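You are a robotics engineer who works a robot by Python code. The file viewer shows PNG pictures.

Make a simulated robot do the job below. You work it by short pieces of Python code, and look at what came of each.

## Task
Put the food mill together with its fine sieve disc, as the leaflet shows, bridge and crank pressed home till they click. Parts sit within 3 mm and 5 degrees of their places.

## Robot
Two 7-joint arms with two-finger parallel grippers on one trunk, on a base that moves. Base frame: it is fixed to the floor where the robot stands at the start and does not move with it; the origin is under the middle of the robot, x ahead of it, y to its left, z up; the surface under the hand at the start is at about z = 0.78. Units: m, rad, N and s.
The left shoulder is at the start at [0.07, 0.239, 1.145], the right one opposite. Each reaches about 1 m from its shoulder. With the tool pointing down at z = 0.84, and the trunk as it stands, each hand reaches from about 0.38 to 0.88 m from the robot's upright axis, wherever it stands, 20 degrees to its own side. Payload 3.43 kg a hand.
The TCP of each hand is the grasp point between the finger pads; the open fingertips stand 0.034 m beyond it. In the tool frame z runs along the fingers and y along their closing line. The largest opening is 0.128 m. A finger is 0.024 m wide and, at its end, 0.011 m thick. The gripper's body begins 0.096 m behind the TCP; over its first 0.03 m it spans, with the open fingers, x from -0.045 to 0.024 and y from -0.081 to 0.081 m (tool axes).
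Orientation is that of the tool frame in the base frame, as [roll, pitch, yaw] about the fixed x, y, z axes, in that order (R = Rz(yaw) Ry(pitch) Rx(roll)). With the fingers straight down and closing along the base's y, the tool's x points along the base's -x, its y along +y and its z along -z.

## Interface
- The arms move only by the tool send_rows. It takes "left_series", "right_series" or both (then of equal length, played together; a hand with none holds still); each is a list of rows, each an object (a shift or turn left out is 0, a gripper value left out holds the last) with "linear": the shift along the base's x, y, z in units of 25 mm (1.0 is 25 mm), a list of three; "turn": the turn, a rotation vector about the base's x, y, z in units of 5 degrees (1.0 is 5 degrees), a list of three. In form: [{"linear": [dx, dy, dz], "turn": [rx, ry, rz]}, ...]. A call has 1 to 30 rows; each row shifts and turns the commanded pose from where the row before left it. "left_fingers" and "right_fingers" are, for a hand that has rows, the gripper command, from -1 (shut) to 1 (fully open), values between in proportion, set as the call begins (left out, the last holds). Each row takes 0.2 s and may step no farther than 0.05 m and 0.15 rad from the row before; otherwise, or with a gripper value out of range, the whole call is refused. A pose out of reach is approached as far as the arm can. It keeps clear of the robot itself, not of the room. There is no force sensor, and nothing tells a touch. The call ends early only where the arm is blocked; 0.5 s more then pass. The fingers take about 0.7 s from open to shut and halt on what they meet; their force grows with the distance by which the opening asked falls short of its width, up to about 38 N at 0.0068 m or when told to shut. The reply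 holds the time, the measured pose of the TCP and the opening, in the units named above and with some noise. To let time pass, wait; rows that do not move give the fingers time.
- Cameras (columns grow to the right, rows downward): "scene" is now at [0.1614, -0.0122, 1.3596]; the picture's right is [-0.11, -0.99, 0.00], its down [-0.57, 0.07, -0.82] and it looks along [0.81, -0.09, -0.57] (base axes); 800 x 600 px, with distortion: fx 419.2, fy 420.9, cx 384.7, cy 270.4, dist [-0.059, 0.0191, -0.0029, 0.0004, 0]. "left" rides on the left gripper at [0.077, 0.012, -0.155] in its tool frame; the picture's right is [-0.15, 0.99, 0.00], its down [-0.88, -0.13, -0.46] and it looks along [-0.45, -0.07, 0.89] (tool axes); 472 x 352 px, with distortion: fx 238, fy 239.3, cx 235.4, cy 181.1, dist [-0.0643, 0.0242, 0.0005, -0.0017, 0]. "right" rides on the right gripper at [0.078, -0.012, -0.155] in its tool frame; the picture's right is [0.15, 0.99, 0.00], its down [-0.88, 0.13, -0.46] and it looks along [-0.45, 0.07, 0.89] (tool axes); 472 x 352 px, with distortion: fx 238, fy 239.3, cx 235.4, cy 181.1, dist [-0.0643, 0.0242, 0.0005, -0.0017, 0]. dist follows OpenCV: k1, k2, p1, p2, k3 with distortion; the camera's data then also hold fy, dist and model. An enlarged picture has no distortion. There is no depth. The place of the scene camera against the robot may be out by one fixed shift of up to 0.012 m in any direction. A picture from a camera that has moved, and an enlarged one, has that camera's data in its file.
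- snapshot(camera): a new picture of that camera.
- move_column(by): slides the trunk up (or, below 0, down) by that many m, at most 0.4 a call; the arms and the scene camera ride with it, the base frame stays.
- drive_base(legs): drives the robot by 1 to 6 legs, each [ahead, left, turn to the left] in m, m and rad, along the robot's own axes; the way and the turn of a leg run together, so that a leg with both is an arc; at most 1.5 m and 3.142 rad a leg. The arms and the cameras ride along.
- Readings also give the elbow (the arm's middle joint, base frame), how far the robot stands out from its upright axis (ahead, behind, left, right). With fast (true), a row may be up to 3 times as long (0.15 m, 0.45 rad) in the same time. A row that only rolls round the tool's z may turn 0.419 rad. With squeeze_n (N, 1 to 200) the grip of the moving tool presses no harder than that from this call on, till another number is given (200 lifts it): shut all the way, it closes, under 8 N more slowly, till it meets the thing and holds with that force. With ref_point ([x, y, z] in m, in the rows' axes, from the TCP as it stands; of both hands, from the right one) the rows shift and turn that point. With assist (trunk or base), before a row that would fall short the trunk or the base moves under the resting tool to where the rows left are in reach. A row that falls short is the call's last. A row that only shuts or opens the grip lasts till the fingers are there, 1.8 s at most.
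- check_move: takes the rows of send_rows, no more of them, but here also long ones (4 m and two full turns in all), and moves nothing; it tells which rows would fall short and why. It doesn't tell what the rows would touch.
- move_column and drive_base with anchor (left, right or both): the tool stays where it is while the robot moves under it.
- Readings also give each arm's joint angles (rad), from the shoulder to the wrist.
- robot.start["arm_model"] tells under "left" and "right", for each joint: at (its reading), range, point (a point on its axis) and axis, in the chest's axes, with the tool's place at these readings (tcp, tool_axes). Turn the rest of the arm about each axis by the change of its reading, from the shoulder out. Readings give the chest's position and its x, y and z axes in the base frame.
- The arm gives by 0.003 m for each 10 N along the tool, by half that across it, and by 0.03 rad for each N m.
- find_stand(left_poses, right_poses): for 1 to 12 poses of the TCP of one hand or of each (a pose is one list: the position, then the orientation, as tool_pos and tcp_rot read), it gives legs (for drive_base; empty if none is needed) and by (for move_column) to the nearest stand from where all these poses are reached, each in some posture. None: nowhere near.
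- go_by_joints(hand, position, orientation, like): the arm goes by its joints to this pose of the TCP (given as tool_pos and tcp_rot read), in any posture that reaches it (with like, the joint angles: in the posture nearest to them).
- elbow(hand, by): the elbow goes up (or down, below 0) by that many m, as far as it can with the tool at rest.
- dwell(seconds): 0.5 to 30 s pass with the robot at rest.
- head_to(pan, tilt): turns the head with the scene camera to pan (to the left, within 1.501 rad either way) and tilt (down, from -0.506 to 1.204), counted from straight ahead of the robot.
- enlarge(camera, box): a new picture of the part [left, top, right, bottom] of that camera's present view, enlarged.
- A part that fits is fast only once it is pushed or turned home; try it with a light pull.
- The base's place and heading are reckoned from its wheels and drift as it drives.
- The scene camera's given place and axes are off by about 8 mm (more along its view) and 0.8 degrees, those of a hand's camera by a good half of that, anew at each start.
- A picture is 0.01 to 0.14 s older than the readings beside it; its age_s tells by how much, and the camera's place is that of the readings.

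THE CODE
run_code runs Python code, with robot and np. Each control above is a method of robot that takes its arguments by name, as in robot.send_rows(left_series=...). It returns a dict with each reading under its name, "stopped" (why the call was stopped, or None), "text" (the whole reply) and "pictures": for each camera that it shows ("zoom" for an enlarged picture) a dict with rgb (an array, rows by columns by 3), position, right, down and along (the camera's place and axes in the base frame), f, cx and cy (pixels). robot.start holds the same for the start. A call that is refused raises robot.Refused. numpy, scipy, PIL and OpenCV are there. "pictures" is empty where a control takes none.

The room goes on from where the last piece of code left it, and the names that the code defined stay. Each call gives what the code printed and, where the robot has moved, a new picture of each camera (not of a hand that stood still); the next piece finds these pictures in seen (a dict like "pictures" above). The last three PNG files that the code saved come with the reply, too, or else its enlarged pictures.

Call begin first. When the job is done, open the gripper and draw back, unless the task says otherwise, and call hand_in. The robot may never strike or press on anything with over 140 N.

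Request:
begin()

```text
The code runs in /workdir/runs/start0.
time: 0.0
left_tool_pos: [0.489, 0.1832, 1.2109]
left_tcp_rot: [-3.141, 0.001, -3.142]
left_grip_width: 0.1276
left_joint angles: [1.96, 0.641, -1.22, 1.854, -1.066, 2.009, -1.758]
left_elbow: [0.4004, 0.4727, 1.2958]
right_tool_pos: [0.4871, -0.1883, 1.1935]
right_tcp_rot: [-3.141, -0.001, 3.141]
right_grip_width: 0.1278
right_joint angles: [1.904, 0.658, -1.19, 1.901, -1.093, 2.009, -1.738]
right_elbow: [0.4028, -0.4779, 1.2725]
trunk travel left (down, up): [-0.625, 0.315]
robot x, y, heading: [-0.0012, 0.0017, -0.002]
stands out: [0.536, 0.299, 0.55, 0.557]
chest position: [0.0054, -0.0, 1.1431]
chest axes: [[1.0, 0.0, -0.004], [0.0, 1.0, 0.0], [0.004, 0.0, 1.0]]
head pan, tilt: [-0.113, 0.607]
at 0 s; pictures: scene, right, left
```

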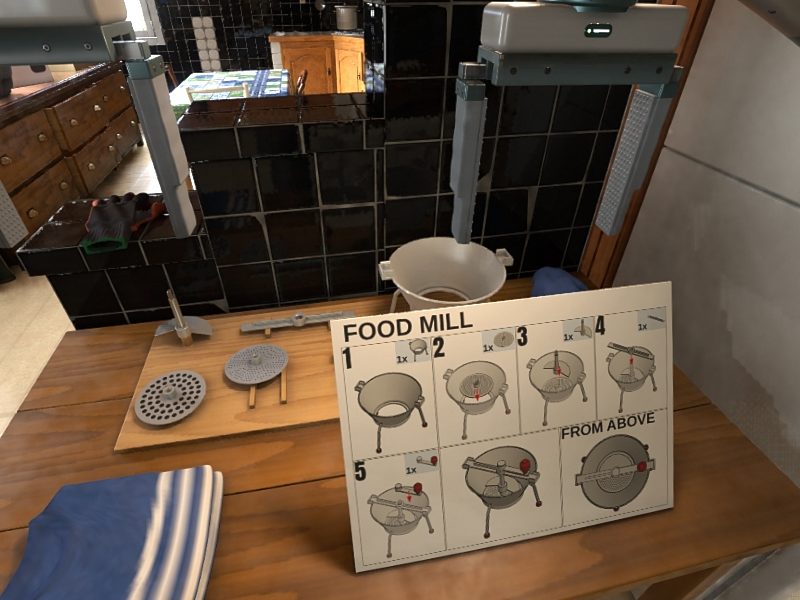

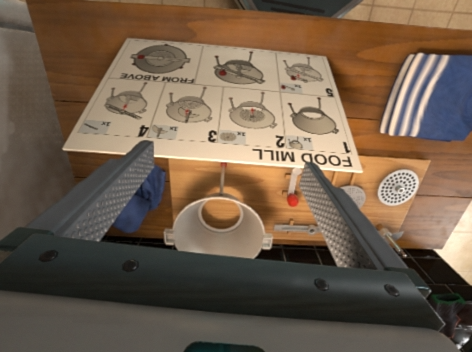

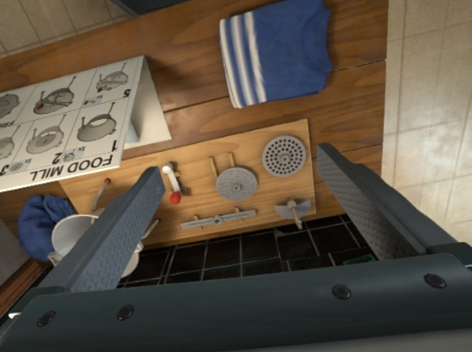

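```python
import json
from PIL import Image
print({k:(v if k not in('pictures','text','arm_model') else None) for k,v in robot.start.items()})
print(robot.start['arm_model'])
for k,p in robot.start['pictures'].items():
    print(k,{a:b for a,b in p.items() if a!='rgb'})
def zoom(cam,box,name):
    r=robot.enlarge(camera=cam,box=box)
    p=r['pictures']['zoom']
    Image.fromarray(p['rgb']).save(name)
    print(name,p['rgb'].shape)
    return p
z1=zoom('scene',[330,290,510,460],'a.png')
z2=zoom('scene',[500,280,680,440],'b.png')
z3=zoom('scene',[340,400,680,580],'c.png')
```

```text
{'stopped': None, 'text': None, 'time': 0.0, 'left_tool_pos': [0.489, 0.1832, 1.2109], 'left_tcp_rot': [-3.141, 0.001, -3.142], 'left_grip_width': 0.1276, 'left_joint angles': [1.96, 0.641, -1.22, 1.854, -1.066, 2.009, -1.758], 'left_elbow': [0.4004, 0.4727, 1.2958], 'right_tool_pos': [0.4871, -0.1883, 1.1935], 'right_tcp_rot': [-3.141, -0.001, 3.141], 'right_grip_width': 0.1278, 'right_joint angles': [1.904, 0.658, -1.19, 1.901, -1.093, 2.009, -1.738], 'right_elbow': [0.4028, -0.4779, 1.2725], 'trunk travel left (down, up)': [-0.625, 0.315], 'robot x, y, heading': [-0.0012, 0.0017, -0.002], 'stands out': [0.536, 0.299, 0.55, 0.557], 'chest position': [0.0054, -0.0, 1.1431], 'chest axes': [[1.0, 0.0, -0.004], [0.0, 1.0, 0.0], [0.004, 0.0, 1.0]], 'head pan, tilt': [-0.113, 0.607], 'pictures': None, 'arm_model': None}
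{'left': {'at': [1.95966, 0.64036, -1.21999, 1.85284, -1.06709, 2.00887, -1.75772], 'range': [[-1.15192, 2.96706], [-0.40143, 2.56563], [-2.56563, 2.56563], [0.03491, 2.51327], [-2.86234, 2.86234], [-2.00713, 2.00713], [-3.00197, 3.00197]], 'point': [[0.0654, 0.1633, 0.0006], [0.0654, 0.2395, 0.0006], [0.1606, 0.3163, 0.0401], [0.3954, 0.4708, 0.1495], [0.44, 0.3869, 0.2099], [0.4778, 0.1833, 0.3073], [0.4782, 0.1833, 0.2523]], 'axis': [[0.0, -1.0, 0.0], [-0.3829, 0.0, 0.9238], [-0.7408, -0.5974, -0.307], [0.5492, -0.2756, -0.7889], [-0.1653, 0.8895, -0.4259], [0.9825, 0.186, 0.0072], [-0.0074, 0.0004, 1.0]], 'slides': [False, False, False, False, False, False, False], 'tcp': [0.4795, 0.1832, 0.0713], 'tool_axes': [[-1.0, -0.0003, -0.0074], [-0.0003, 1.0, -0.0004], [0.0074, -0.0004, -1.0]]}, 'right': {'at': [1.9045, 0.65781, -1.18944, 1.90014, -1.09258, 2.00887, -1.73887], 'range': [[-1.15192, 2.96706], [-0.40143, 2.56563], [-2.56563, 2.56563], [0.03491, 2.51327], [-2.86234, 2.86234], [-2.00713, 2.00713], [-3.00197, 3.00197]], 'point': [[0.0654, -0.1633, 0.0006], [0.0654, -0.2394, 0.0006], [0.1614, -0.318, 0.0343], [0.3987, -0.4774, 0.1306], [0.4421, -0.3923, 0.1902], [0.4761, -0.188, 0.2875], [0.4765, -0.188, 0.2325]], 'axis': [[0.0, -1.0, 0.0], [0.3314, 0.0, -0.9435], [0.7466, -0.6114, 0.2622], [-0.5223, -0.2945, 0.8003], [0.1485, 0.8928, 0.4254], [-0.9859, 0.1672, -0.0067], [0.0069, 0.0001, -1.0]], 'slides': [False, False, False, False, False, False, False], 'tcp': [0.4777, -0.188, 0.0515], 'tool_axes': [[-1.0, -0.0001, -0.0069], [-0.0001, 1.0, 0.0001], [0.0069, 0.0001, -1.0]]}}
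scene {'position': array([ 0.1614, -0.0122,  1.3596]), 'right': array([-1.140e-01, -9.935e-01,  4.000e-04]), 'down': array([-0.5703,  0.0651, -0.8188]), 'along': array([ 0.8135, -0.0936, -0.574 ]), 'f': 419.2, 'cx': 384.7, 'cy': 270.4, 'fy': 420.9, 'dist': array([-0.059 ,  0.0191, -0.0029,  0.0004,  0.    ]), 'model': 'radial', 'age_s': 0.038}
right {'position': array([ 0.4098, -0.1992,  1.3462]), 'right': array([-1.463e-01,  9.892e-01,  5.000e-04]), 'down': array([0.8809, 0.13  , 0.455 ]), 'along': array([ 0.4501,  0.067 , -0.8904]), 'f': 238.0, 'cx': 235.4, 'cy': 181.1, 'fy': 239.3, 'dist': array([-0.0643,  0.0242,  0.0005, -0.0017,  0.    ]), 'model': 'radial', 'age_s': 0.032}
left {'position': array([0.4108, 0.1951, 1.3664]), 'right': array([0.1458, 0.9894, 0.0019]), 'down': array([ 0.8802, -0.1306,  0.4563]), 'along': array([ 0.4516, -0.0649, -0.8898]), 'f': 238.0, 'cx': 235.4, 'cy': 181.1, 'fy': 239.3, 'dist': array([-0.0643,  0.0242,  0.0005, -0.0017,  0.    ]), 'model': 'radial', 'age_s': 0.052}
a.png (602, 800, 3)
b.png (602, 800, 3)
c.png (602, 800, 3)
at 0 s; pictures: a.png, b.png, c.png
```

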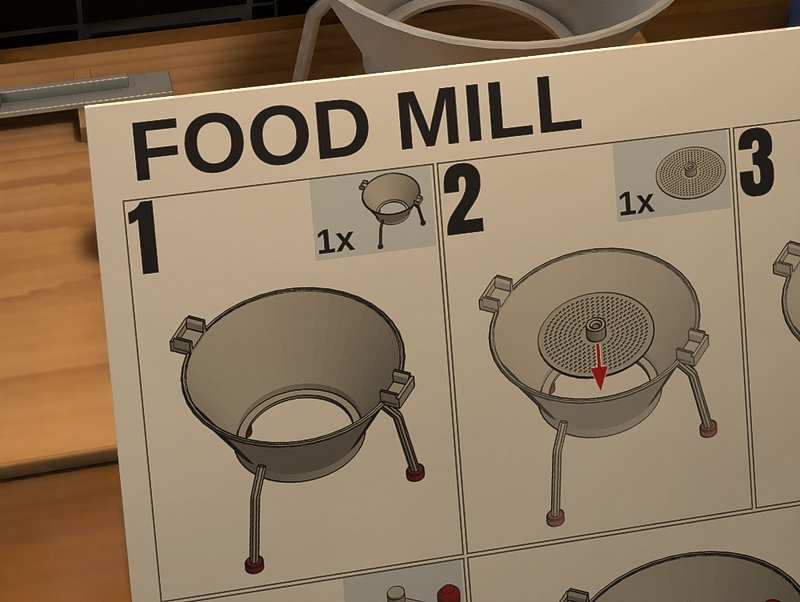

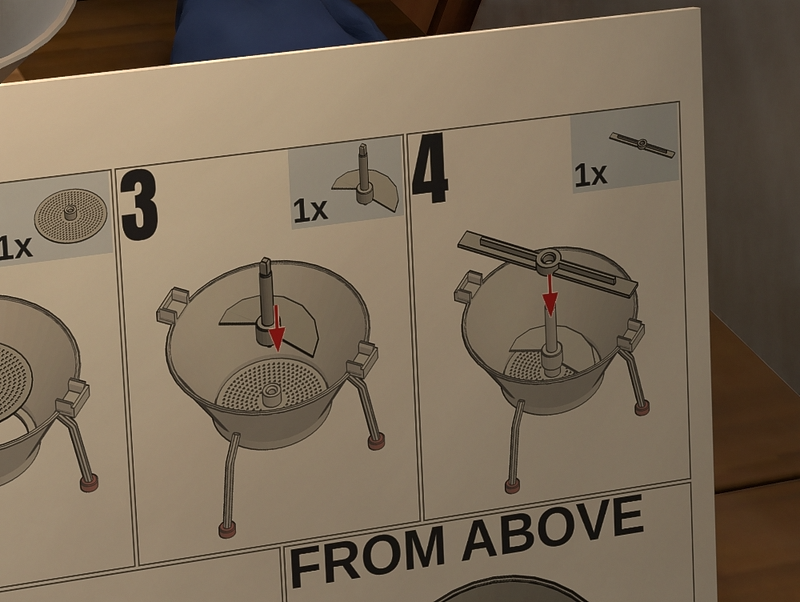

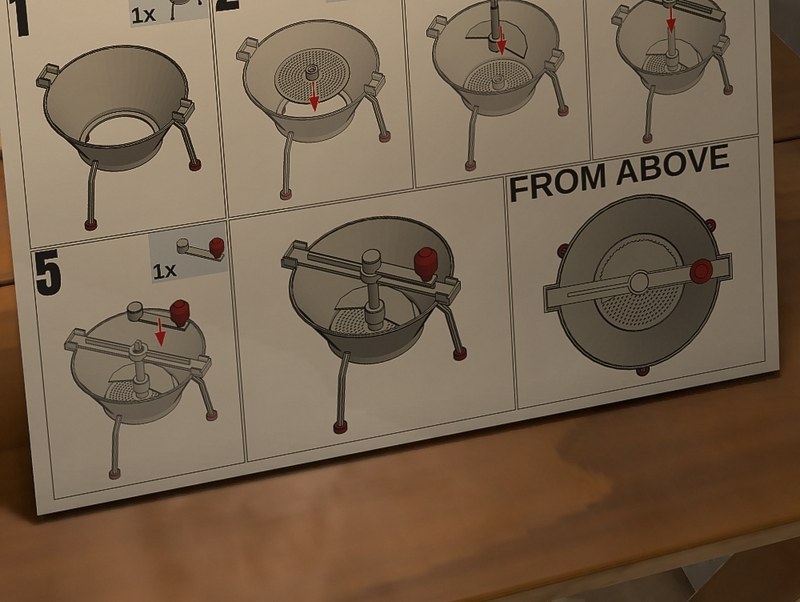

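```python
z1=zoom('scene',[355,450,455,540],'a.png')
z2=zoom('scene',[455,430,555,520],'b.png')
z3=zoom('scene',[560,425,670,515],'c.png')
```

```text
a.png (602, 800, 3)
b.png (602, 800, 3)
c.png (602, 800, 3)
at 0 s; pictures: a.png, b.png, c.png
```

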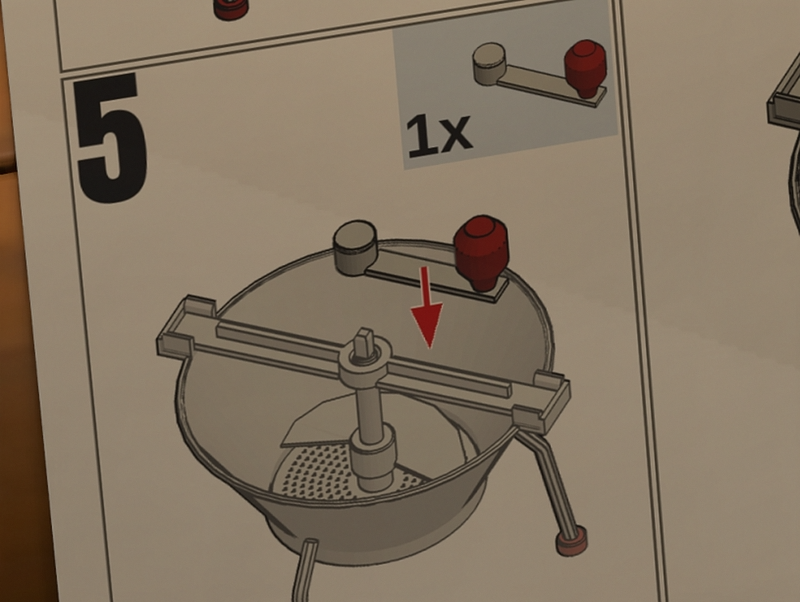

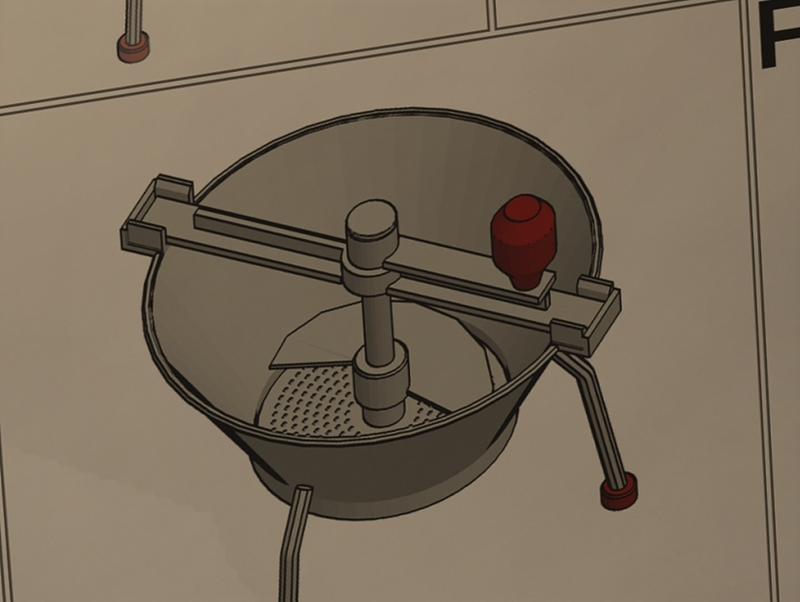

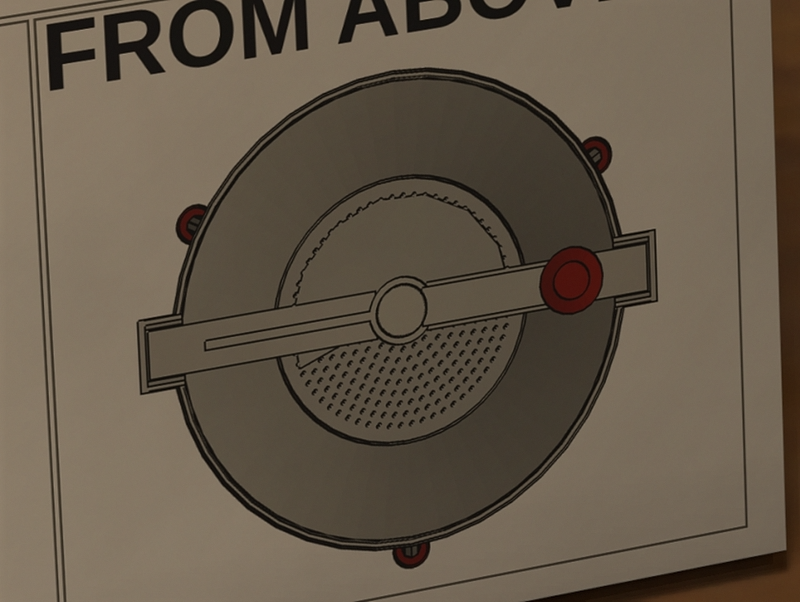

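```python
z1=zoom('scene',[120,275,250,375],'a.png')
z2=zoom('scene',[210,295,360,410],'b.png')
z3=zoom('scene',[370,220,530,330],'c.png')
```

```text
a.png (602, 800, 3)
b.png (602, 800, 3)
c.png (602, 800, 3)
at 0 s; pictures: a.png, b.png, c.png
```

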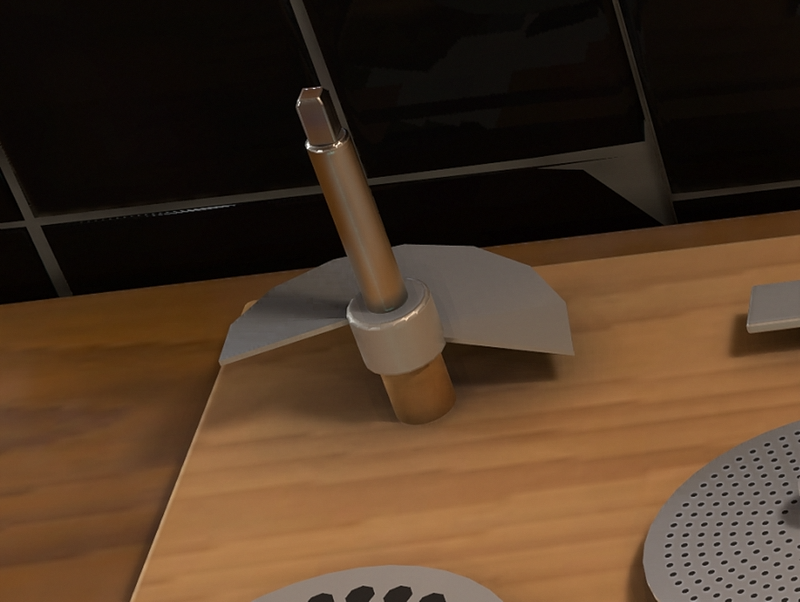

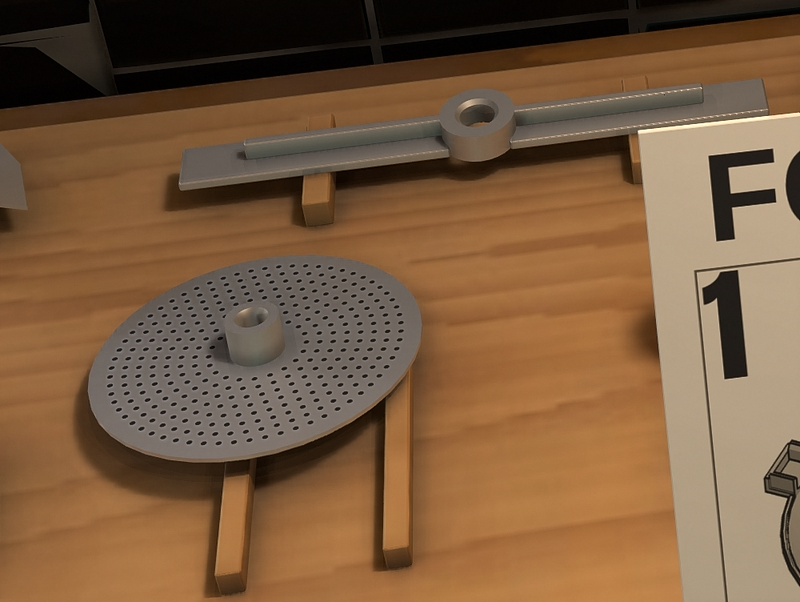

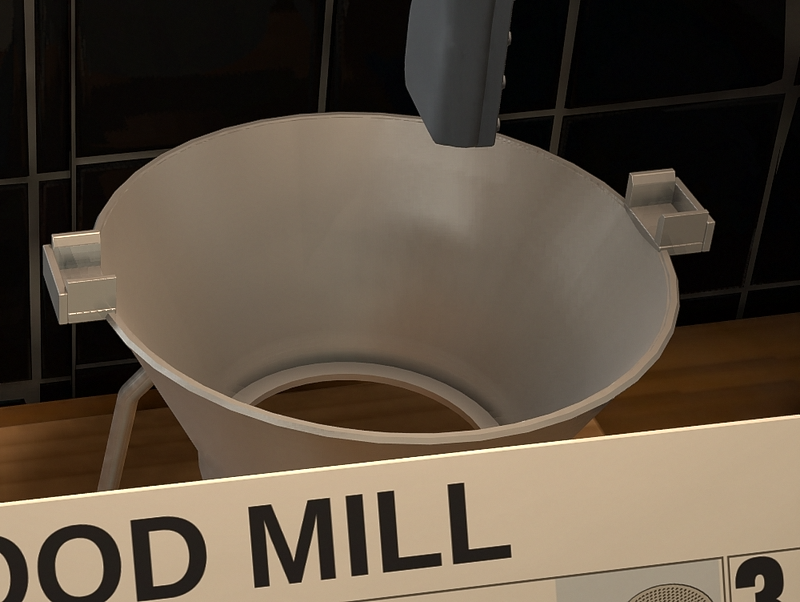

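```python
import cv2
from scipy.spatial.transform import Rotation as Rot
def ray(p,u,v):
    fx=p['f']; fy=p.get('fy',fx)
    if p.get('dist') is not None and np.any(p.get('dist')):
        K=np.array([[fx,0,p['cx']],[0,fy,p['cy']],[0,0,1.]])
        x,y=cv2.undistortPointsIter(np.array([[[u,v]]],float),K,np.array(p['dist'],float),None,None,(3,50,1e-9))[0,0]
    else:
        x=(u-p['cx'])/fx; y=(v-p['cy'])/fy
    d=np.array(p['along'])+x*np.array(p['right'])+y*np.array(p['down'])
    return np.array(p['position'],float),d/np.linalg.norm(d)
def onz(p,u,v,z):
    o,d=ray(p,u,v); return o+d*(z-o[2])/d[2]
def proj(p,X):
    X=np.atleast_2d(np.array(X,float))-p['position']
    x=X@p['right']/(X@p['along']); y=X@p['down']/(X@p['along'])
    fx=p['f']; fy=p.get('fy',fx)
    if p.get('dist') is not None and np.any(p.get('dist')):
        k1,k2,p1,p2,k3=p['dist']; r2=x*x+y*y; s=1+k1*r2+k2*r2**2+k3*r2**3
        x,y=x*s+2*p1*x*y+p2*(r2+2*x*x), y*s+p1*(r2+2*y*y)+2*p2*x*y
    return np.stack([fx*x+p['cx'],fy*y+p['cy']],1)
def tri(obs):
    A=np.zeros((3,3));b=np.zeros(3);rs=[]
    for p,u,v in obs:
        o,d=ray(p,u,v);M=np.eye(3)-np.outer(d,d);A+=M;b+=M@o;rs.append((o,M))
    X=np.linalg.solve(A,b)
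    return X,[round(float(np.linalg.norm(M@(X-o))),4) for o,M in rs]
np.set_printoptions(precision=4,suppress=True)
zs_pad,zs_disc,zs_bowl=z1,z2,z3
print({a:b for a,b in z1.items() if a!='rgb'})
zl1=zoom('left',[200,120,330,240],'a.png')
zl2=zoom('left',[130,140,260,245],'b.png')
zr1=zoom('right',[150,150,330,270],'c.png')
```

```text
{'position': array([ 0.1614, -0.0122,  1.3596]), 'right': array([-0.114 , -0.9935,  0.0004]), 'down': array([-0.5703,  0.0651, -0.8188]), 'along': array([ 0.8135, -0.0936, -0.574 ]), 'f': 2451.7, 'cx': 1591.4, 'cy': -27.9, 'age_s': 0.038}
a.png (351, 472, 3)
b.png (351, 472, 3)
c.png (351, 472, 3)
at 0 s; pictures: a.png, b.png, c.png
```

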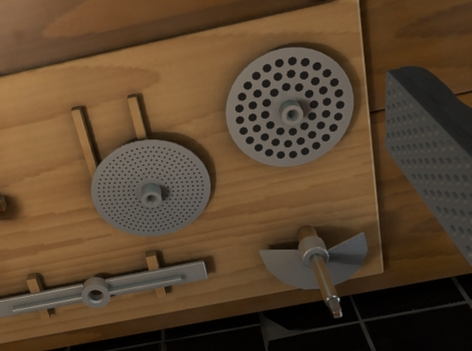

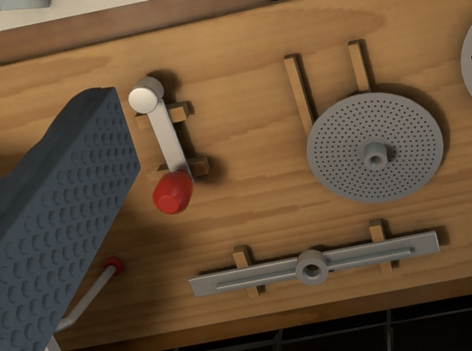

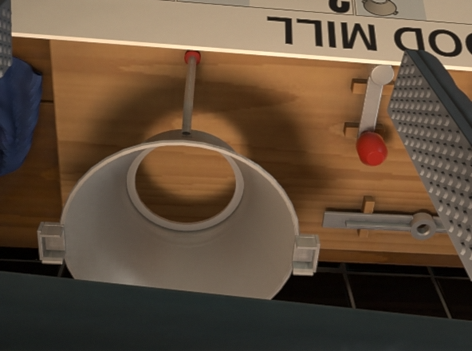

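```python
print('disc hub top',tri([(zs_disc,252,317),(zl1,151,198)]))
print('paddle top',tri([(zs_pad,311,93),(zl1,337,314)]))
print('bridge hub',tri([(zs_disc,477,110),(zl2,312,271),(zr1,425,228)]))
print('bridge L end',tri([(zs_disc,180,183),(zl2,435,232)]),tri([(zs_disc,185,149),(zl2,439,249)]))
print('bridge R end',tri([(zs_disc,763,80),(zl2,196,295),(zr1,323,226)]))
print('stick1 end',tri([(zs_disc,231,574),(zl2,353,42)]))
print('stick2 end',tri([(zs_disc,397,548),(zl2,290,57)]))
print('crank hub',tri([(zr1,382,75),(zl2,142,99)]))
print('crank knob',tri([(zr1,374,155),(zl2,168,201)]))
print('bowl ear L',tri([(zr1,307,256),(zs_bowl,80,265)]))
print('bowl ear R',tri([(zr1,50,244),(zs_bowl,672,197)]))
S=robot.start['pictures']
print('leaflet TL',tri([(S['scene'],330,320),(S['right'],362,172)]))
print('leaflet TR',tri([(S['scene'],670,282),(S['right'],63,149)]))
print('leaflet BL',tri([(S['scene'],356,572),(S['right'],326,56)]))
print('leaflet BR',tri([(S['scene'],673,507),(S['right'],128,38)]))
print('board corner',tri([(S['scene'],115,450),(S['left'],307,119)]))
for uv in [(75,330),(200,320),(400,292),(540,272)]: print(onz(S['scene'],*uv,0.78))
```

```text
disc hub top (array([0.7142, 0.1567, 0.8022]), [0.0042, 0.0042])
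paddle top (array([0.7888, 0.3016, 0.9066]), [0.0043, 0.0043])
bridge hub (array([0.811 , 0.0856, 0.8063]), [0.003, 0.0054, 0.0025])
bridge L end (array([0.7989, 0.1971, 0.7914]), [0.0043, 0.0043]) (array([0.8171, 0.1983, 0.7922]), [0.0039, 0.0039])
bridge R end (array([ 0.8305, -0.0249,  0.7957]), [0.004, 0.0046, 0.0019])
stick1 end (array([0.6182, 0.1532, 0.7855]), [0.0039, 0.0039])
stick2 end (array([0.6239, 0.102 , 0.7836]), [0.0038, 0.0038])
crank hub (array([ 0.6307, -0.0138,  0.8165]), [0.0009, 0.0009])
crank knob (array([ 0.7058, -0.0077,  0.8423]), [0.0026, 0.0026])
bowl ear L (array([ 0.7388, -0.081 ,  0.957 ]), [0.0001, 0.0001])
bowl ear R (array([ 0.7475, -0.2889,  0.9652]), [0.0024, 0.0024])
leaflet TL (array([0.5263, 0.0077, 1.0357]), [0.0021, 0.0021])
leaflet TR (array([ 0.5478, -0.4261,  1.0388]), [0.0061, 0.0061])
leaflet BL (array([0.3673, 0.0015, 0.7517]), [0.001, 0.001])
leaflet BR (array([ 0.3926, -0.4441,  0.7547]), [0.0077, 0.0077])
board corner (array([0.5638, 0.3582, 0.7719]), [0.0048, 0.0048])
[0.8417 0.5488 0.78  ]
[0.8475 0.2961 0.78  ]
[ 0.8953 -0.1313  0.78  ]
[ 0.933  -0.4782  0.78  ]
at 0 s; pictures: none, as the robot has not moved
```

```python
D=[np.pi,0,np.pi]
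poses=[[0.714,0.157,0.82]+D,[0.79,0.30,0.88]+D,[0.79,0.30,1.05]+D,[0.81,0.086,0.82]+D,[0.63,-0.014,0.83]+D,[0.743,-0.185,0.9]+D,[0.743,-0.185,1.12]+D,[0.743,-0.30,1.0]+D]
print(robot.find_stand(left_poses=poses)['text'])
r=robot.head_to(pan=0,tilt=1.2)
print(r['text'])
print(r.keys(), r['pictures'].keys())
```

```text
legs: [[0.15, -0.15, 0.0], [0.0, 0.0, -0.262]]
by: 0.0
time: 1.4
left_tool_pos: [0.4894, 0.1833, 1.211]
left_tcp_rot: [-3.141, -0.001, -3.142]
left_grip_width: 0.1276
left_joint angles: [1.96, 0.641, -1.22, 1.85, -1.066, 2.011, -1.759]
left_elbow: [0.4004, 0.4727, 1.2958]
right_tool_pos: [0.4874, -0.1883, 1.1937]
right_tcp_rot: [-3.141, -0.001, 3.141]
right_grip_width: 0.1278
right_joint angles: [1.904, 0.658, -1.19, 1.899, -1.093, 2.009, -1.74]
right_elbow: [0.4028, -0.4779, 1.2725]
trunk travel left (down, up): [-0.625, 0.315]
robot x, y, heading: [-0.0012, 0.0017, -0.002]
stands out: [0.536, 0.299, 0.55, 0.556]
chest position: [0.0054, -0.0, 1.1431]
chest axes: [[1.0, 0.0, -0.004], [0.0, 1.0, 0.0], [0.004, 0.0, 1.0]]
head pan, tilt: [-0.002, 1.201]
dict_keys(['stopped', 'text', 'time', 'left_tool_pos', 'left_tcp_rot', 'left_grip_width', 'left_joint angles', 'left_elbow', 'right_tool_pos', 'right_tcp_rot', 'right_grip_width', 'right_joint angles', 'right_elbow', 'trunk travel left (down, up)', 'robot x, y, heading', 'stands out', 'chest position', 'chest axes', 'head pan, tilt', 'pictures']) dict_keys([])
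at 1 s; pictures: scene
```

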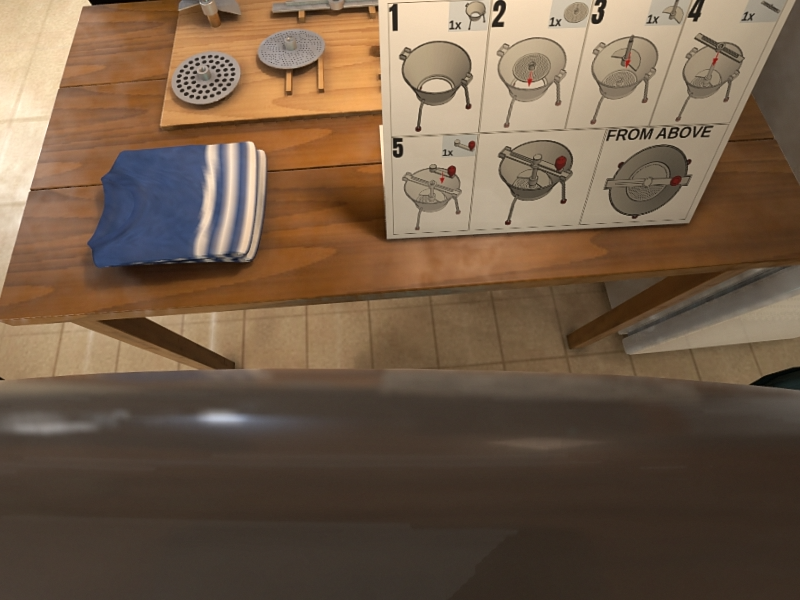

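```python
p=seen['scene']; print({a:b for a,b in p.items() if a!='rgb'})
for uv in [(3,320),(400,292),(790,258)]: print('edge',onz(p,*uv,0.76))
for uv in [(235,367),(572,348),(628,353),(605,285),(800,345)]: print('floor',onz(p,*uv,0.0))
r=robot.head_to(pan=-1.0,tilt=0.7)
pr=robot.snapshot(camera='scene')['pictures']['scene']
Image.fromarray(pr['rgb']).save('a.png')
r=robot.head_to(pan=-1.0,tilt=0.1)
pr2=robot.snapshot(camera='scene')['pictures']['scene']
Image.fromarray(pr2['rgb']).save('b.png')
r=robot.head_to(pan=0,tilt=0.2)
```

```text
{'position': array([ 0.1193, -0.0001,  1.3077]), 'right': array([-0.0012, -1.    ,  0.    ]), 'down': array([-0.9336,  0.0011, -0.3584]), 'along': array([ 0.3584, -0.0004, -0.9336]), 'f': 419.2, 'cx': 384.7, 'cy': 270.4, 'fy': 420.9, 'dist': array([-0.059 ,  0.0191, -0.0029,  0.0004,  0.    ]), 'model': 'radial', 'age_s': 0.043}
edge [0.255  0.5305 0.76  ]
edge [ 0.2979 -0.0213  0.76  ]
edge [ 0.3464 -0.5968  0.76  ]
floor [0.3012 0.4645 0.    ]
floor [ 0.358  -0.5922  0.    ]
floor [ 0.3396 -0.7708  0.    ]
floor [ 0.5671 -0.7376  0.    ]
floor [ 0.3561 -1.3508  0.    ]
at 6 s; pictures: scene, a.png, b.png
```

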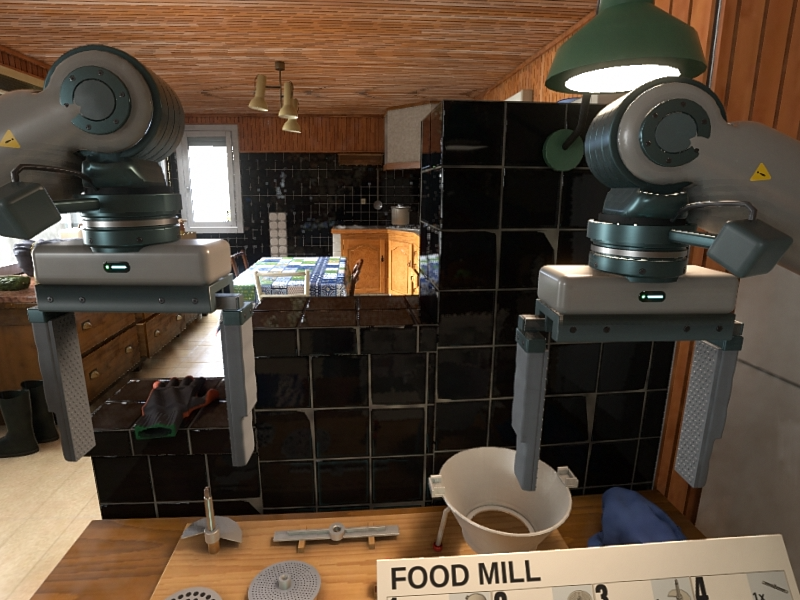

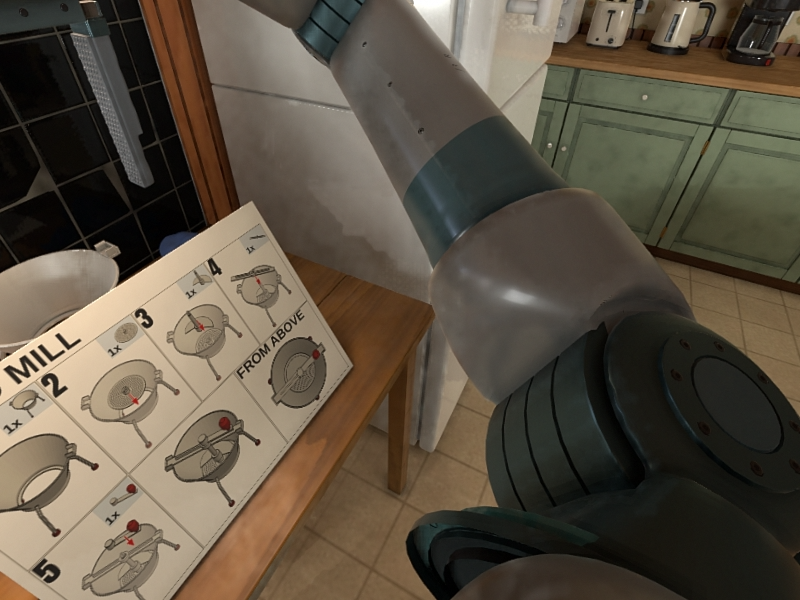

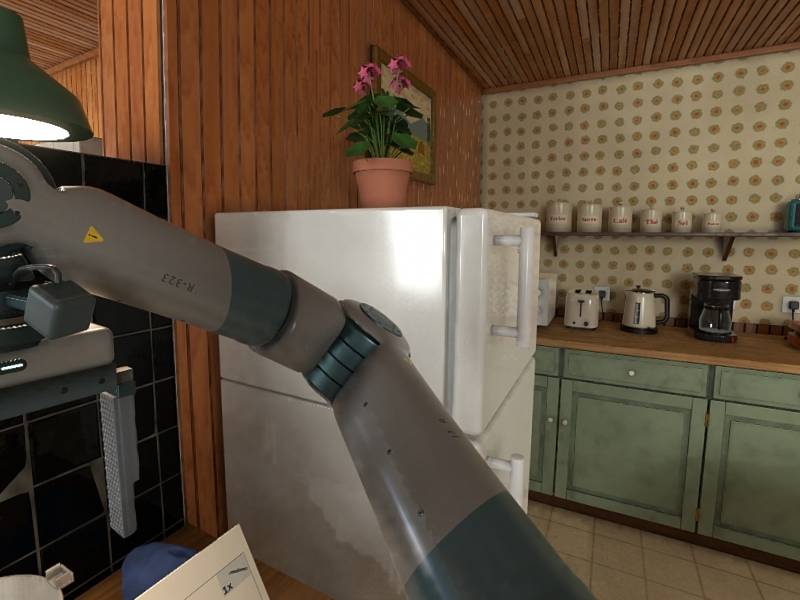

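```python
p=seen['scene']; print(p['position'],pr2['position'])
print('lamp right rim',tri([(p,704,68),(pr2,93,137)]))
print('lamp top cone right',tri([(p,655,2),(pr2,29,58)]))
print('wall corner',tri([(p,690,120),(pr2,166,165)]))
for uv in [(546,85),(704,68),(630,50),(620,92)]:
    o,d=ray(p,*uv)
    print(uv,[ (o+d*(x-o[0])/d[0]).round(3).tolist() for x in (0.6,0.7,0.8)])
o,d=ray(p,563,150);print('mount',o+d*(0.89-o[0])/d[0])
for uv in [(430,447),(345,420)]: print('fridge foot',onz(pr,*uv,0.02))
print('table corner',onz(pr,434,310,0.76))
```

```text
[ 0.1708 -0.0002  1.4055] [ 0.1176 -0.0962  1.4173]
lamp right rim (array([ 0.5357, -0.2674,  1.499 ]), [0.0023, 0.0023])
lamp top cone right (array([ 0.5516, -0.229 ,  1.556 ]), [0.0009, 0.0009])
wall corner (array([ 1.0387, -0.6207,  1.5456]), [0.0105, 0.0105])
(546, 85) [[0.6, -0.157, 1.5], [0.7, -0.194, 1.522], [0.8, -0.231, 1.544]]
(704, 68) [[0.6, -0.314, 1.518], [0.7, -0.387, 1.545], [0.8, -0.46, 1.571]]
(630, 50) [[0.6, -0.238, 1.533], [0.7, -0.293, 1.563], [0.8, -0.349, 1.593]]
(620, 92) [[0.6, -0.232, 1.495], [0.7, -0.286, 1.516], [0.8, -0.34, 1.536]]
mount [ 0.89   -0.2995  1.462 ]
fridge foot [ 0.3439 -0.7332  0.02  ]
fridge foot [ 0.6395 -0.6597  0.02  ]
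table corner [ 0.3408 -0.6259  0.76  ]
at 6 s; pictures: none, as the robot has not moved
```

```python
ST={'last':None}
def upd(r):
    ST['last']=r; return r
def Rof(rpy): return Rot.from_euler('xyz',rpy).as_matrix()
def pose(h,r=None):
    r=r or ST['last']
    return np.array(r[h+'_tool_pos']),Rof(r[h+'_tcp_rot'])
def brief(r):
    print('t',r['time'],'stop',r['stopped'],'| L',r['left_tool_pos'],r['left_tcp_rot'],r['left_grip_width'],'| R',r['right_tool_pos'],r['right_tcp_rot'],r['right_grip_width'])
def rel(h,d=(0,0,0),w=(0,0,0),step=0.025,astep=0.1,n=None,fingers=None,hold=0,**kw):
    d=np.array(d,float);w=np.array(w,float)
    if n is None: n=max(1,int(np.ceil(np.linalg.norm(d)/step)),int(np.ceil(np.linalg.norm(w)/astep)))
    rows=[{'linear':(d/n/0.025).tolist(),'turn':(w/n/np.radians(5)).tolist()} for _ in range(n)]+[{'linear':[0,0,0]}]*hold
    r=None
    for i in range(0,len(rows),30):
        a={h+'_series':rows[i:i+30]}; a.update(kw)
        if fingers is not None: a[h+'_fingers']=fingers
        r=upd(robot.send_rows(**a))
        if r['stopped']: print('STOPPED',r['stopped']); break
    return r
pA=seen['scene']
r=rel('right',(-0.10,0,0))
print(r['text']); print(r['pictures'].keys())
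r=upd(robot.move_column(by=-0.07))
brief(r)
```

```text
time: 8.3
left_tool_pos: [0.489, 0.1833, 1.2108]
left_tcp_rot: [-3.141, -0.001, -3.142]
left_grip_width: 0.1276
left_joint angles: [1.96, 0.641, -1.22, 1.85, -1.066, 2.011, -1.759]
left_elbow: [0.4004, 0.4727, 1.2958]
right_tool_pos: [0.3861, -0.1859, 1.1932]
right_tcp_rot: [-3.141, -0.001, 3.141]
right_grip_width: 0.1278
right_joint angles: [2.18, 0.754, -1.396, 2.157, -0.86, 1.78, -1.62]
right_elbow: [0.3416, -0.5117, 1.3402]
right joints allow a turn about the tool's z of: [5.236, -1.571]
trunk travel left (down, up): [-0.625, 0.315]
robot x, y, heading: [-0.0012, 0.0017, -0.002]
stands out: [0.536, 0.299, 0.55, 0.584]
chest position: [0.0049, -0.0001, 1.1429]
chest axes: [[1.0, 0.0, -0.0036], [0.0, 1.0, 0.0001], [0.0036, -0.0001, 1.0]]
head pan, tilt: [-0.002, 0.199]
dict_keys([])
t 9.7 stop None | L [0.4898, 0.1826, 1.1434] [-3.141, 0.001, -3.142] 0.1276 | R [0.3849, -0.1856, 1.1251] [-3.141, -0.001, 3.141] 0.1278
at 10 s; pictures: scene, right, left
```

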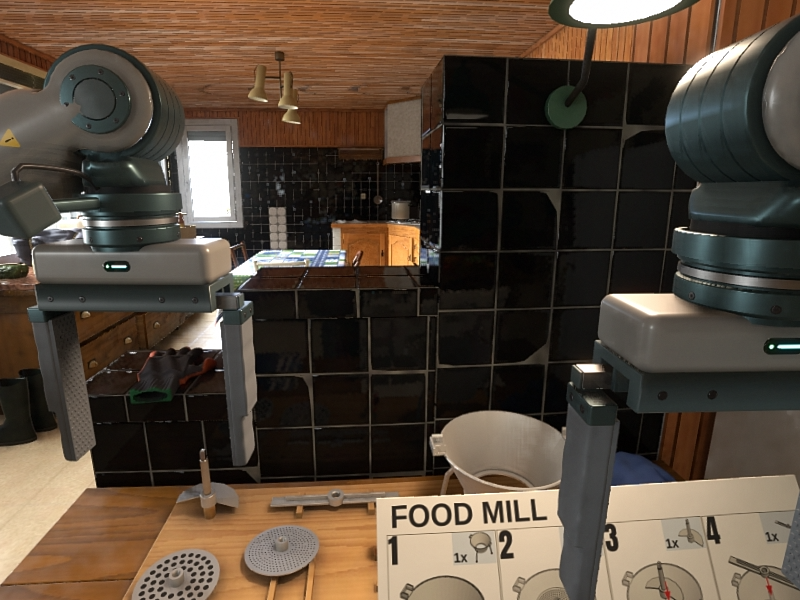

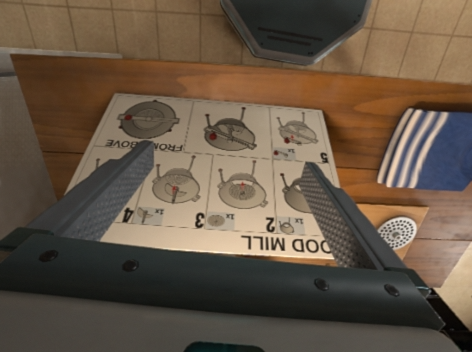

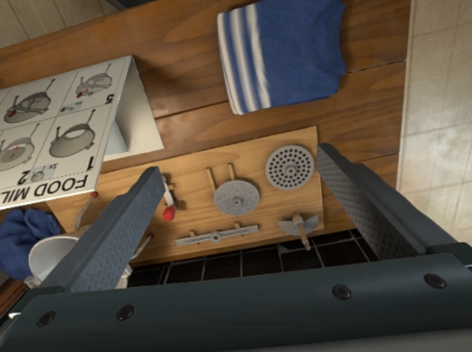

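```python
pB=seen['scene']
print('lamp left rim',tri([(pA,546,85),(pB,549,12)]))
print('lamp far rim',tri([(pA,590,93),(pB,592,27)]))
print('mount',tri([(pA,562,150),(pB,565,107)]))
print('wall top-left corner',tri([(pA,443,101),(pB,445,56)]))
print('mid wall top front',tri([(pA,419,327),(pB,419,288)]))
print('low wall top front left',tri([(pA,92,431),(pB,92,397)]))
print('low wall right',tri([(pA,187,430),(pB,187,396)]))
for uv in [(305,66),(255,58),(362,28)]:
    print([onz(seen['right'],*uv,z) for z in (0.1,0.2,0.3)])
```

```text
lamp left rim (array([ 0.6251, -0.1663,  1.5057]), [0.0004, 0.0004])
lamp far rim (array([ 0.6664, -0.2314,  1.5068]), [0.0013, 0.0013])
mount (array([ 0.9014, -0.3027,  1.4629]), [0.0002, 0.0002])
wall top-left corner (array([ 0.8968, -0.0977,  1.5392]), [0.0009, 0.0009])
mid wall top front (array([ 0.8654, -0.0601,  1.1623]), [0.0006, 0.0006])
low wall top front left (array([0.871 , 0.5559, 0.9474]), [0.0045, 0.0045])
low wall right (array([0.872 , 0.3706, 0.9531]), [0.0034, 0.0034])
[array([0.2781, 0.116 , 0.1   ]), array([0.2805, 0.0894, 0.2   ]), array([0.2829, 0.0628, 0.3   ])]
[array([ 0.2818, -0.1143,  0.1   ]), array([ 0.2839, -0.1213,  0.2   ]), array([ 0.286 , -0.1284,  0.3   ])]
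[array([0.0916, 0.3212, 0.1   ]), array([0.1098, 0.2772, 0.2   ]), array([0.1281, 0.2332, 0.3   ])]
at 10 s; pictures: none, as the robot has not moved
```

```python
r=rel('right',(-0.13,-0.10,0))
print(r['right_elbow'],r['right_joint angles'],r['stands out']); brief(r)
r=rel('right',(-0.06,-0.08,-0.15))
print(r['right_elbow'],r['right_joint angles'],r['stands out']); brief(r)
```

```text
[0.2313, -0.5998, 1.2427] [2.34, 1.08, -1.279, 2.428, -0.564, 1.845, -1.581] [0.537, 0.299, 0.549, 0.677]
t 11.7 stop None | L [0.4902, 0.1831, 1.1413] [-3.141, -0.001, -3.142] 0.1276 | R [0.2534, -0.2872, 1.1233] [3.141, 0.0, 3.141] 0.1278
[0.2143, -0.6196, 1.2151] [2.299, 1.166, -1.264, 2.515, -0.579, 1.834, -1.599] [0.536, 0.299, 0.549, 0.693]
t 12.7 stop None | L [0.4899, 0.183, 1.1415] [-3.141, -0.001, -3.142] 0.1276 | R [0.2413, -0.3041, 1.0924] [3.141, -0.001, 3.141] 0.1278
at 13 s; pictures: scene, right
```

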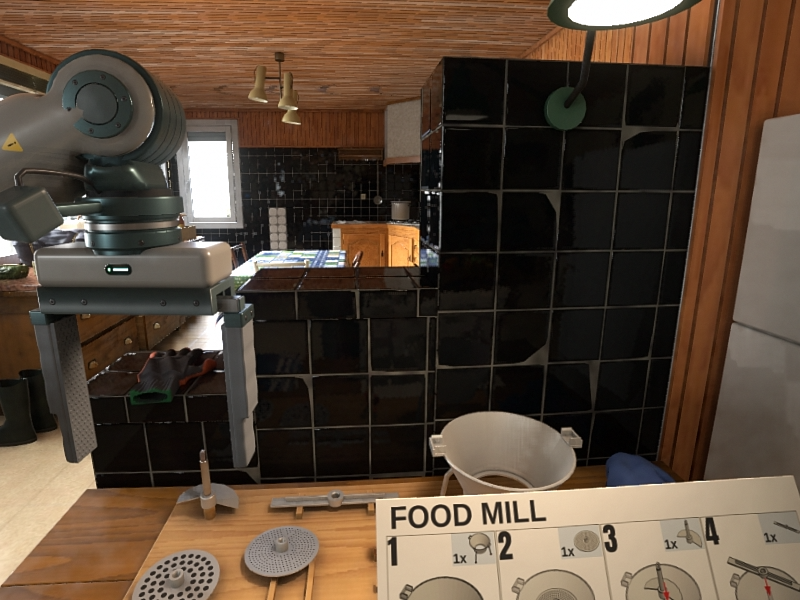

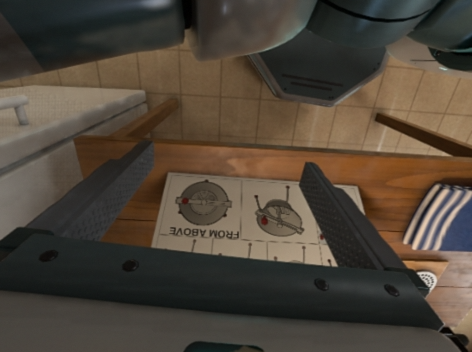

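```python
def row(d=(0,0,0),w=(0,0,0)): return {'linear':(np.array(d,float)/0.025).tolist(),'turn':(np.array(w,float)/np.radians(5)).tolist()}
print(robot.check_move(right_series=[row((-0.02,-0.15,-0.05)),row((-0.10,-0.06,-0.1)),row((-0.02,0.03,-0.3))])['text'])
print(robot.check_move(right_series=[row((0.0,-0.12,-0.05)),row((-0.05,-0.05,-0.15)),row((-0.05,0.03,-0.3))])['text'])
```

```text
right hand would fall short: row 1, 2, 3 (row 1: joint 1, 4, 6 at its end (1 is at the shoulder); short by 0.057 m and 0.0 rad; another posture of the arm reaches the last pose; with assist the robot looks for a place from which the rows are in reach)
right hand would fall short: row 1, 2, 3 (row 1: joint 1, 4, 6 at its end (1 is at the shoulder); short by 0.018 m and 0.0 rad; another posture of the arm reaches the last pose; with assist the robot looks for a place from which the rows are in reach)
at 13 s; pictures: scene
```

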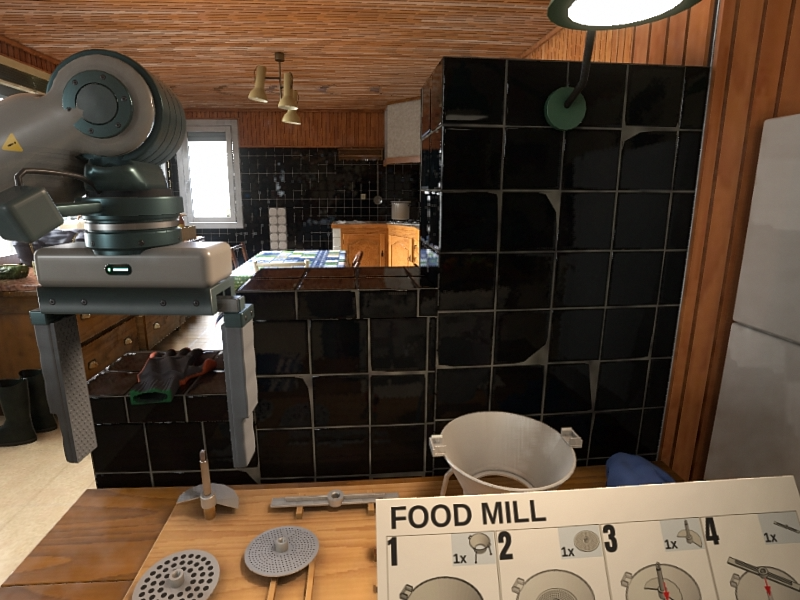

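```python
r=rel('left',(0.0,0.12,0))
brief(r)
r=upd(robot.drive_base(legs=[[0,0,-0.4]]))
brief(r)
c,s=np.cos(0.4),np.sin(0.4)
dx,dy=0.075,-0.04
r=upd(robot.drive_base(legs=[[c*dx-s*dy,s*dx+c*dy,0]]))
print(r['text'])
r=upd(robot.head_to(pan=0.3,tilt=0.7))
```

```text
t 14.9 stop None | L [0.4879, 0.3031, 1.141] [-3.141, -0.001, -3.142] 0.1276 | R [0.2425, -0.3035, 1.0921] [-3.141, -0.001, 3.141] 0.1278
t 16.6 stop None | L [0.5688, 0.0816, 1.1416] [3.14, -0.001, 2.729] 0.1276 | R [0.0989, -0.3748, 1.092] [3.141, 0.0, 2.727] 0.1278
time: 18.4
left_tool_pos: [0.6417, 0.0388, 1.1402]
left_tcp_rot: [-3.141, 0.001, 2.724]
left_grip_width: 0.1276
left_joint angles: [2.192, 0.908, -1.553, 1.85, -1.038, 1.934, -2.094]
left_elbow: [0.5748, 0.3417, 1.2437]
right_tool_pos: [0.1684, -0.4158, 1.0915]
right_tcp_rot: [-3.141, -0.003, 2.722]
right_grip_width: 0.1278
right_joint angles: [2.321, 1.168, -1.29, 2.513, -0.579, 1.831, -1.609]
right_elbow: [0.0111, -0.6936, 1.2167]
trunk travel left (down, up): [-0.555, 0.385]
robot x, y, heading: [0.0742, -0.0412, -0.42]
stands out: [0.541, 0.299, 0.63, 0.693]
chest position: [0.0763, -0.0425, 1.0734]
chest axes: [[0.9136, -0.4065, -0.0021], [0.4065, 0.9136, 0.0001], [0.0019, -0.001, 1.0]]
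head pan, tilt: [-0.002, 0.199]
at 20 s; pictures: scene, right, left
```

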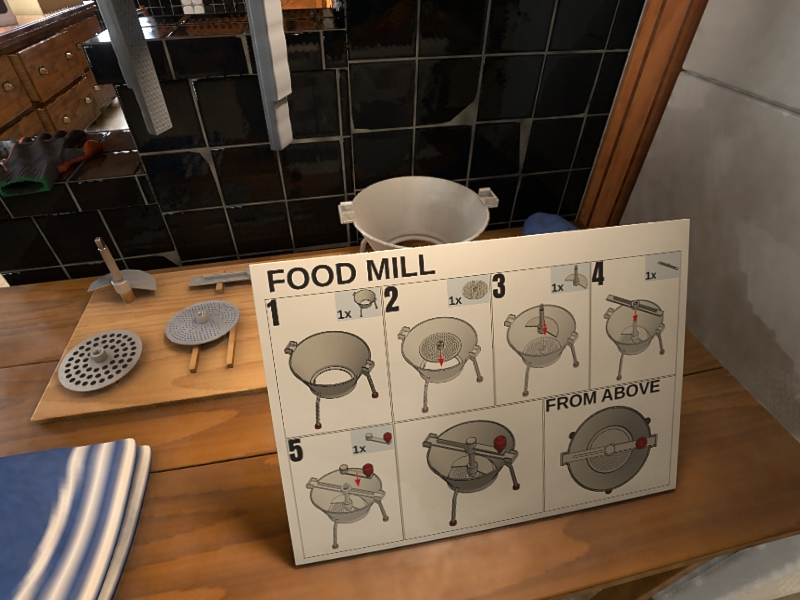

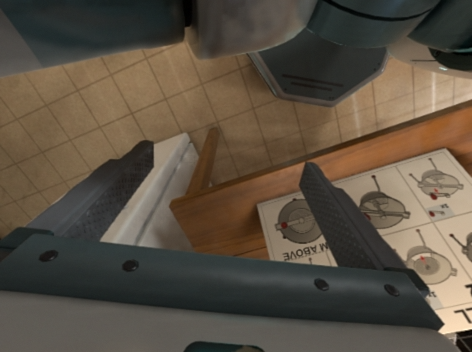

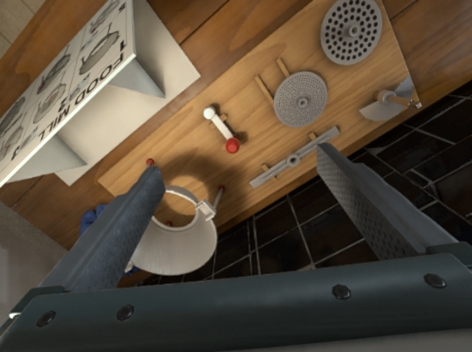

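```python
RD=Rof([np.pi,0,np.pi])
def Ry_(yaw=0,pitch=0,roll=0):
    # tool orientation: down, then tilt about own base-y (pitch), base-x (roll), then yaw about z (deg)
    return Rot.from_euler('z',yaw,degrees=True).as_matrix()@Rot.from_euler('y',pitch,degrees=True).as_matrix()@Rot.from_euler('x',roll,degrees=True).as_matrix()@RD
def goto(h,p=None,R=None,**kw):
    p0,R0=pose(h)
    d=np.zeros(3) if p is None else np.array(p,float)-p0
    w=np.zeros(3) if R is None else Rot.from_matrix(R@R0.T).as_rotvec()
    return rel(h,d,w,**kw)
r=goto('left',[0.68,0.17,1.10],RD); brief(r)
r=goto('left',[0.68,0.17,1.00],RD); brief(r)
r=upd(robot.move_column(by=0.17,anchor='left'))
print(r['text'])
r=upd(robot.head_to(pan=0.45,tilt=0.85))
```

```text
t 21.5 stop None | L [0.6805, 0.1709, 1.0986] [-3.139, -0.002, 3.138] 0.1276 | R [0.1713, -0.416, 1.0909] [-3.141, -0.003, 2.722] 0.1278
t 22.9 stop None | L [0.6786, 0.1702, 1.0018] [3.138, 0.001, -3.139] 0.1276 | R [0.1712, -0.4159, 1.091] [-3.141, -0.003, 2.722] 0.1278
time: 25.9
left_tool_pos: [0.6795, 0.1703, 1.0007]
left_tcp_rot: [3.138, 0.001, -3.139]
left_grip_width: 0.1276
left_joint angles: [1.93, 1.318, -2.009, 2.112, -1.545, 1.45, -1.946]
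left_elbow: [0.5227, 0.4695, 1.2834]
right_tool_pos: [0.1707, -0.4163, 1.2603]
right_tcp_rot: [-3.141, -0.003, 2.722]
right_grip_width: 0.1278
right_joint angles: [2.318, 1.168, -1.286, 2.512, -0.579, 1.833, -1.609]
right_elbow: [0.0112, -0.694, 1.3839]
trunk travel left (down, up): [-0.725, 0.215]
robot x, y, heading: [0.0741, -0.0412, -0.42]
stands out: [0.522, 0.299, 0.726, 0.692]
chest position: [0.0765, -0.0413, 1.2441]
chest axes: [[0.9136, -0.4065, -0.0024], [0.4065, 0.9136, -0.0004], [0.0023, -0.0006, 1.0]]
head pan, tilt: [0.302, 0.7]
at 27 s; pictures: scene, right, left
```

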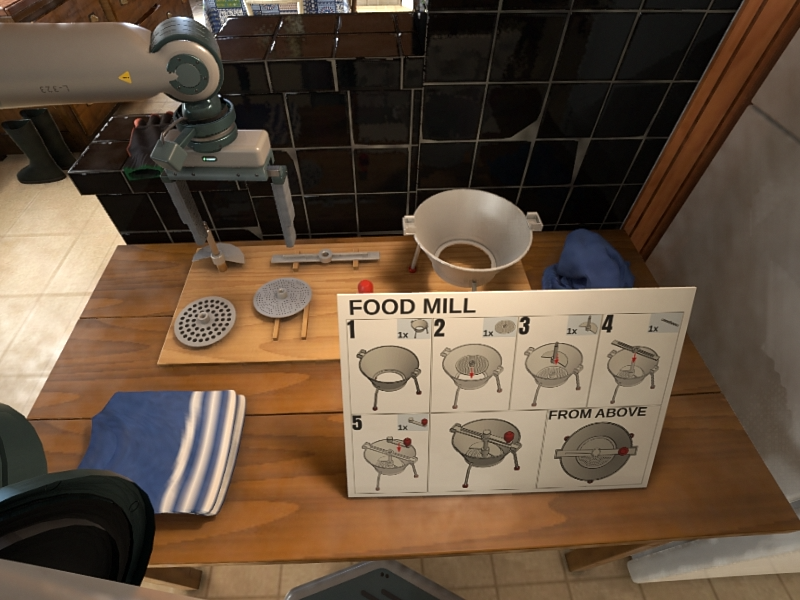

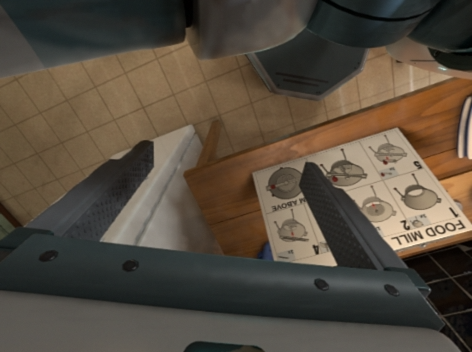

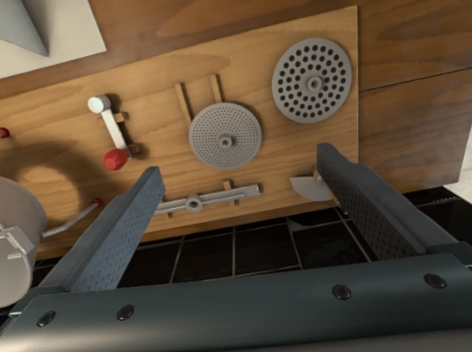

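```python
for i in range(6):
    r=robot.snapshot(camera='left'); p=r['pictures']['left']
    print(r.get('time'),r.get('left_tool_pos'),r.get('left_tcp_rot'),p['position'],p['along'],p['right'])
print(r['text'])
z=robot.enlarge(camera='left',box=[262,35,362,130]); print(z['text']); p=z['pictures']['zoom']; print({a:b for a,b in p.items() if a!='rgb'})
Image.fromarray(p['rgb']).save('a.png')
z=robot.enlarge(camera='left',box=[175,90,275,175]);p=z['pictures']['zoom']
Image.fromarray(p['rgb']).save('b.png')
```

```text
None None None [0.6001 0.1816 1.1583] [ 0.4525 -0.0628 -0.8896] [0.1438 0.9896 0.0032]
None None None [0.6001 0.1816 1.1583] [ 0.4525 -0.0628 -0.8896] [0.1438 0.9896 0.0032]
None None None [0.6001 0.1816 1.1583] [ 0.4525 -0.0628 -0.8896] [0.1438 0.9896 0.0032]
None None None [0.6001 0.1816 1.1583] [ 0.4525 -0.0628 -0.8896] [0.1438 0.9896 0.0032]
None None None [0.6001 0.1816 1.1583] [ 0.4525 -0.0628 -0.8896] [0.1438 0.9896 0.0032]
None None None [0.6001 0.1816 1.1583] [ 0.4525 -0.0628 -0.8896] [0.1438 0.9896 0.0032]
taken
3.52 times; it has an f, cx and cy of its own
{'position': array([0.6001, 0.1816, 1.1583]), 'right': array([0.1438, 0.9896, 0.0032]), 'down': array([ 0.8802, -0.1293,  0.4568]), 'along': array([ 0.4525, -0.0628, -0.8896]), 'f': 837.0, 'cx': -42.4, 'cy': 530.1, 'age_s': 0.033}
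at 27 s; pictures: a.png, b.png
```

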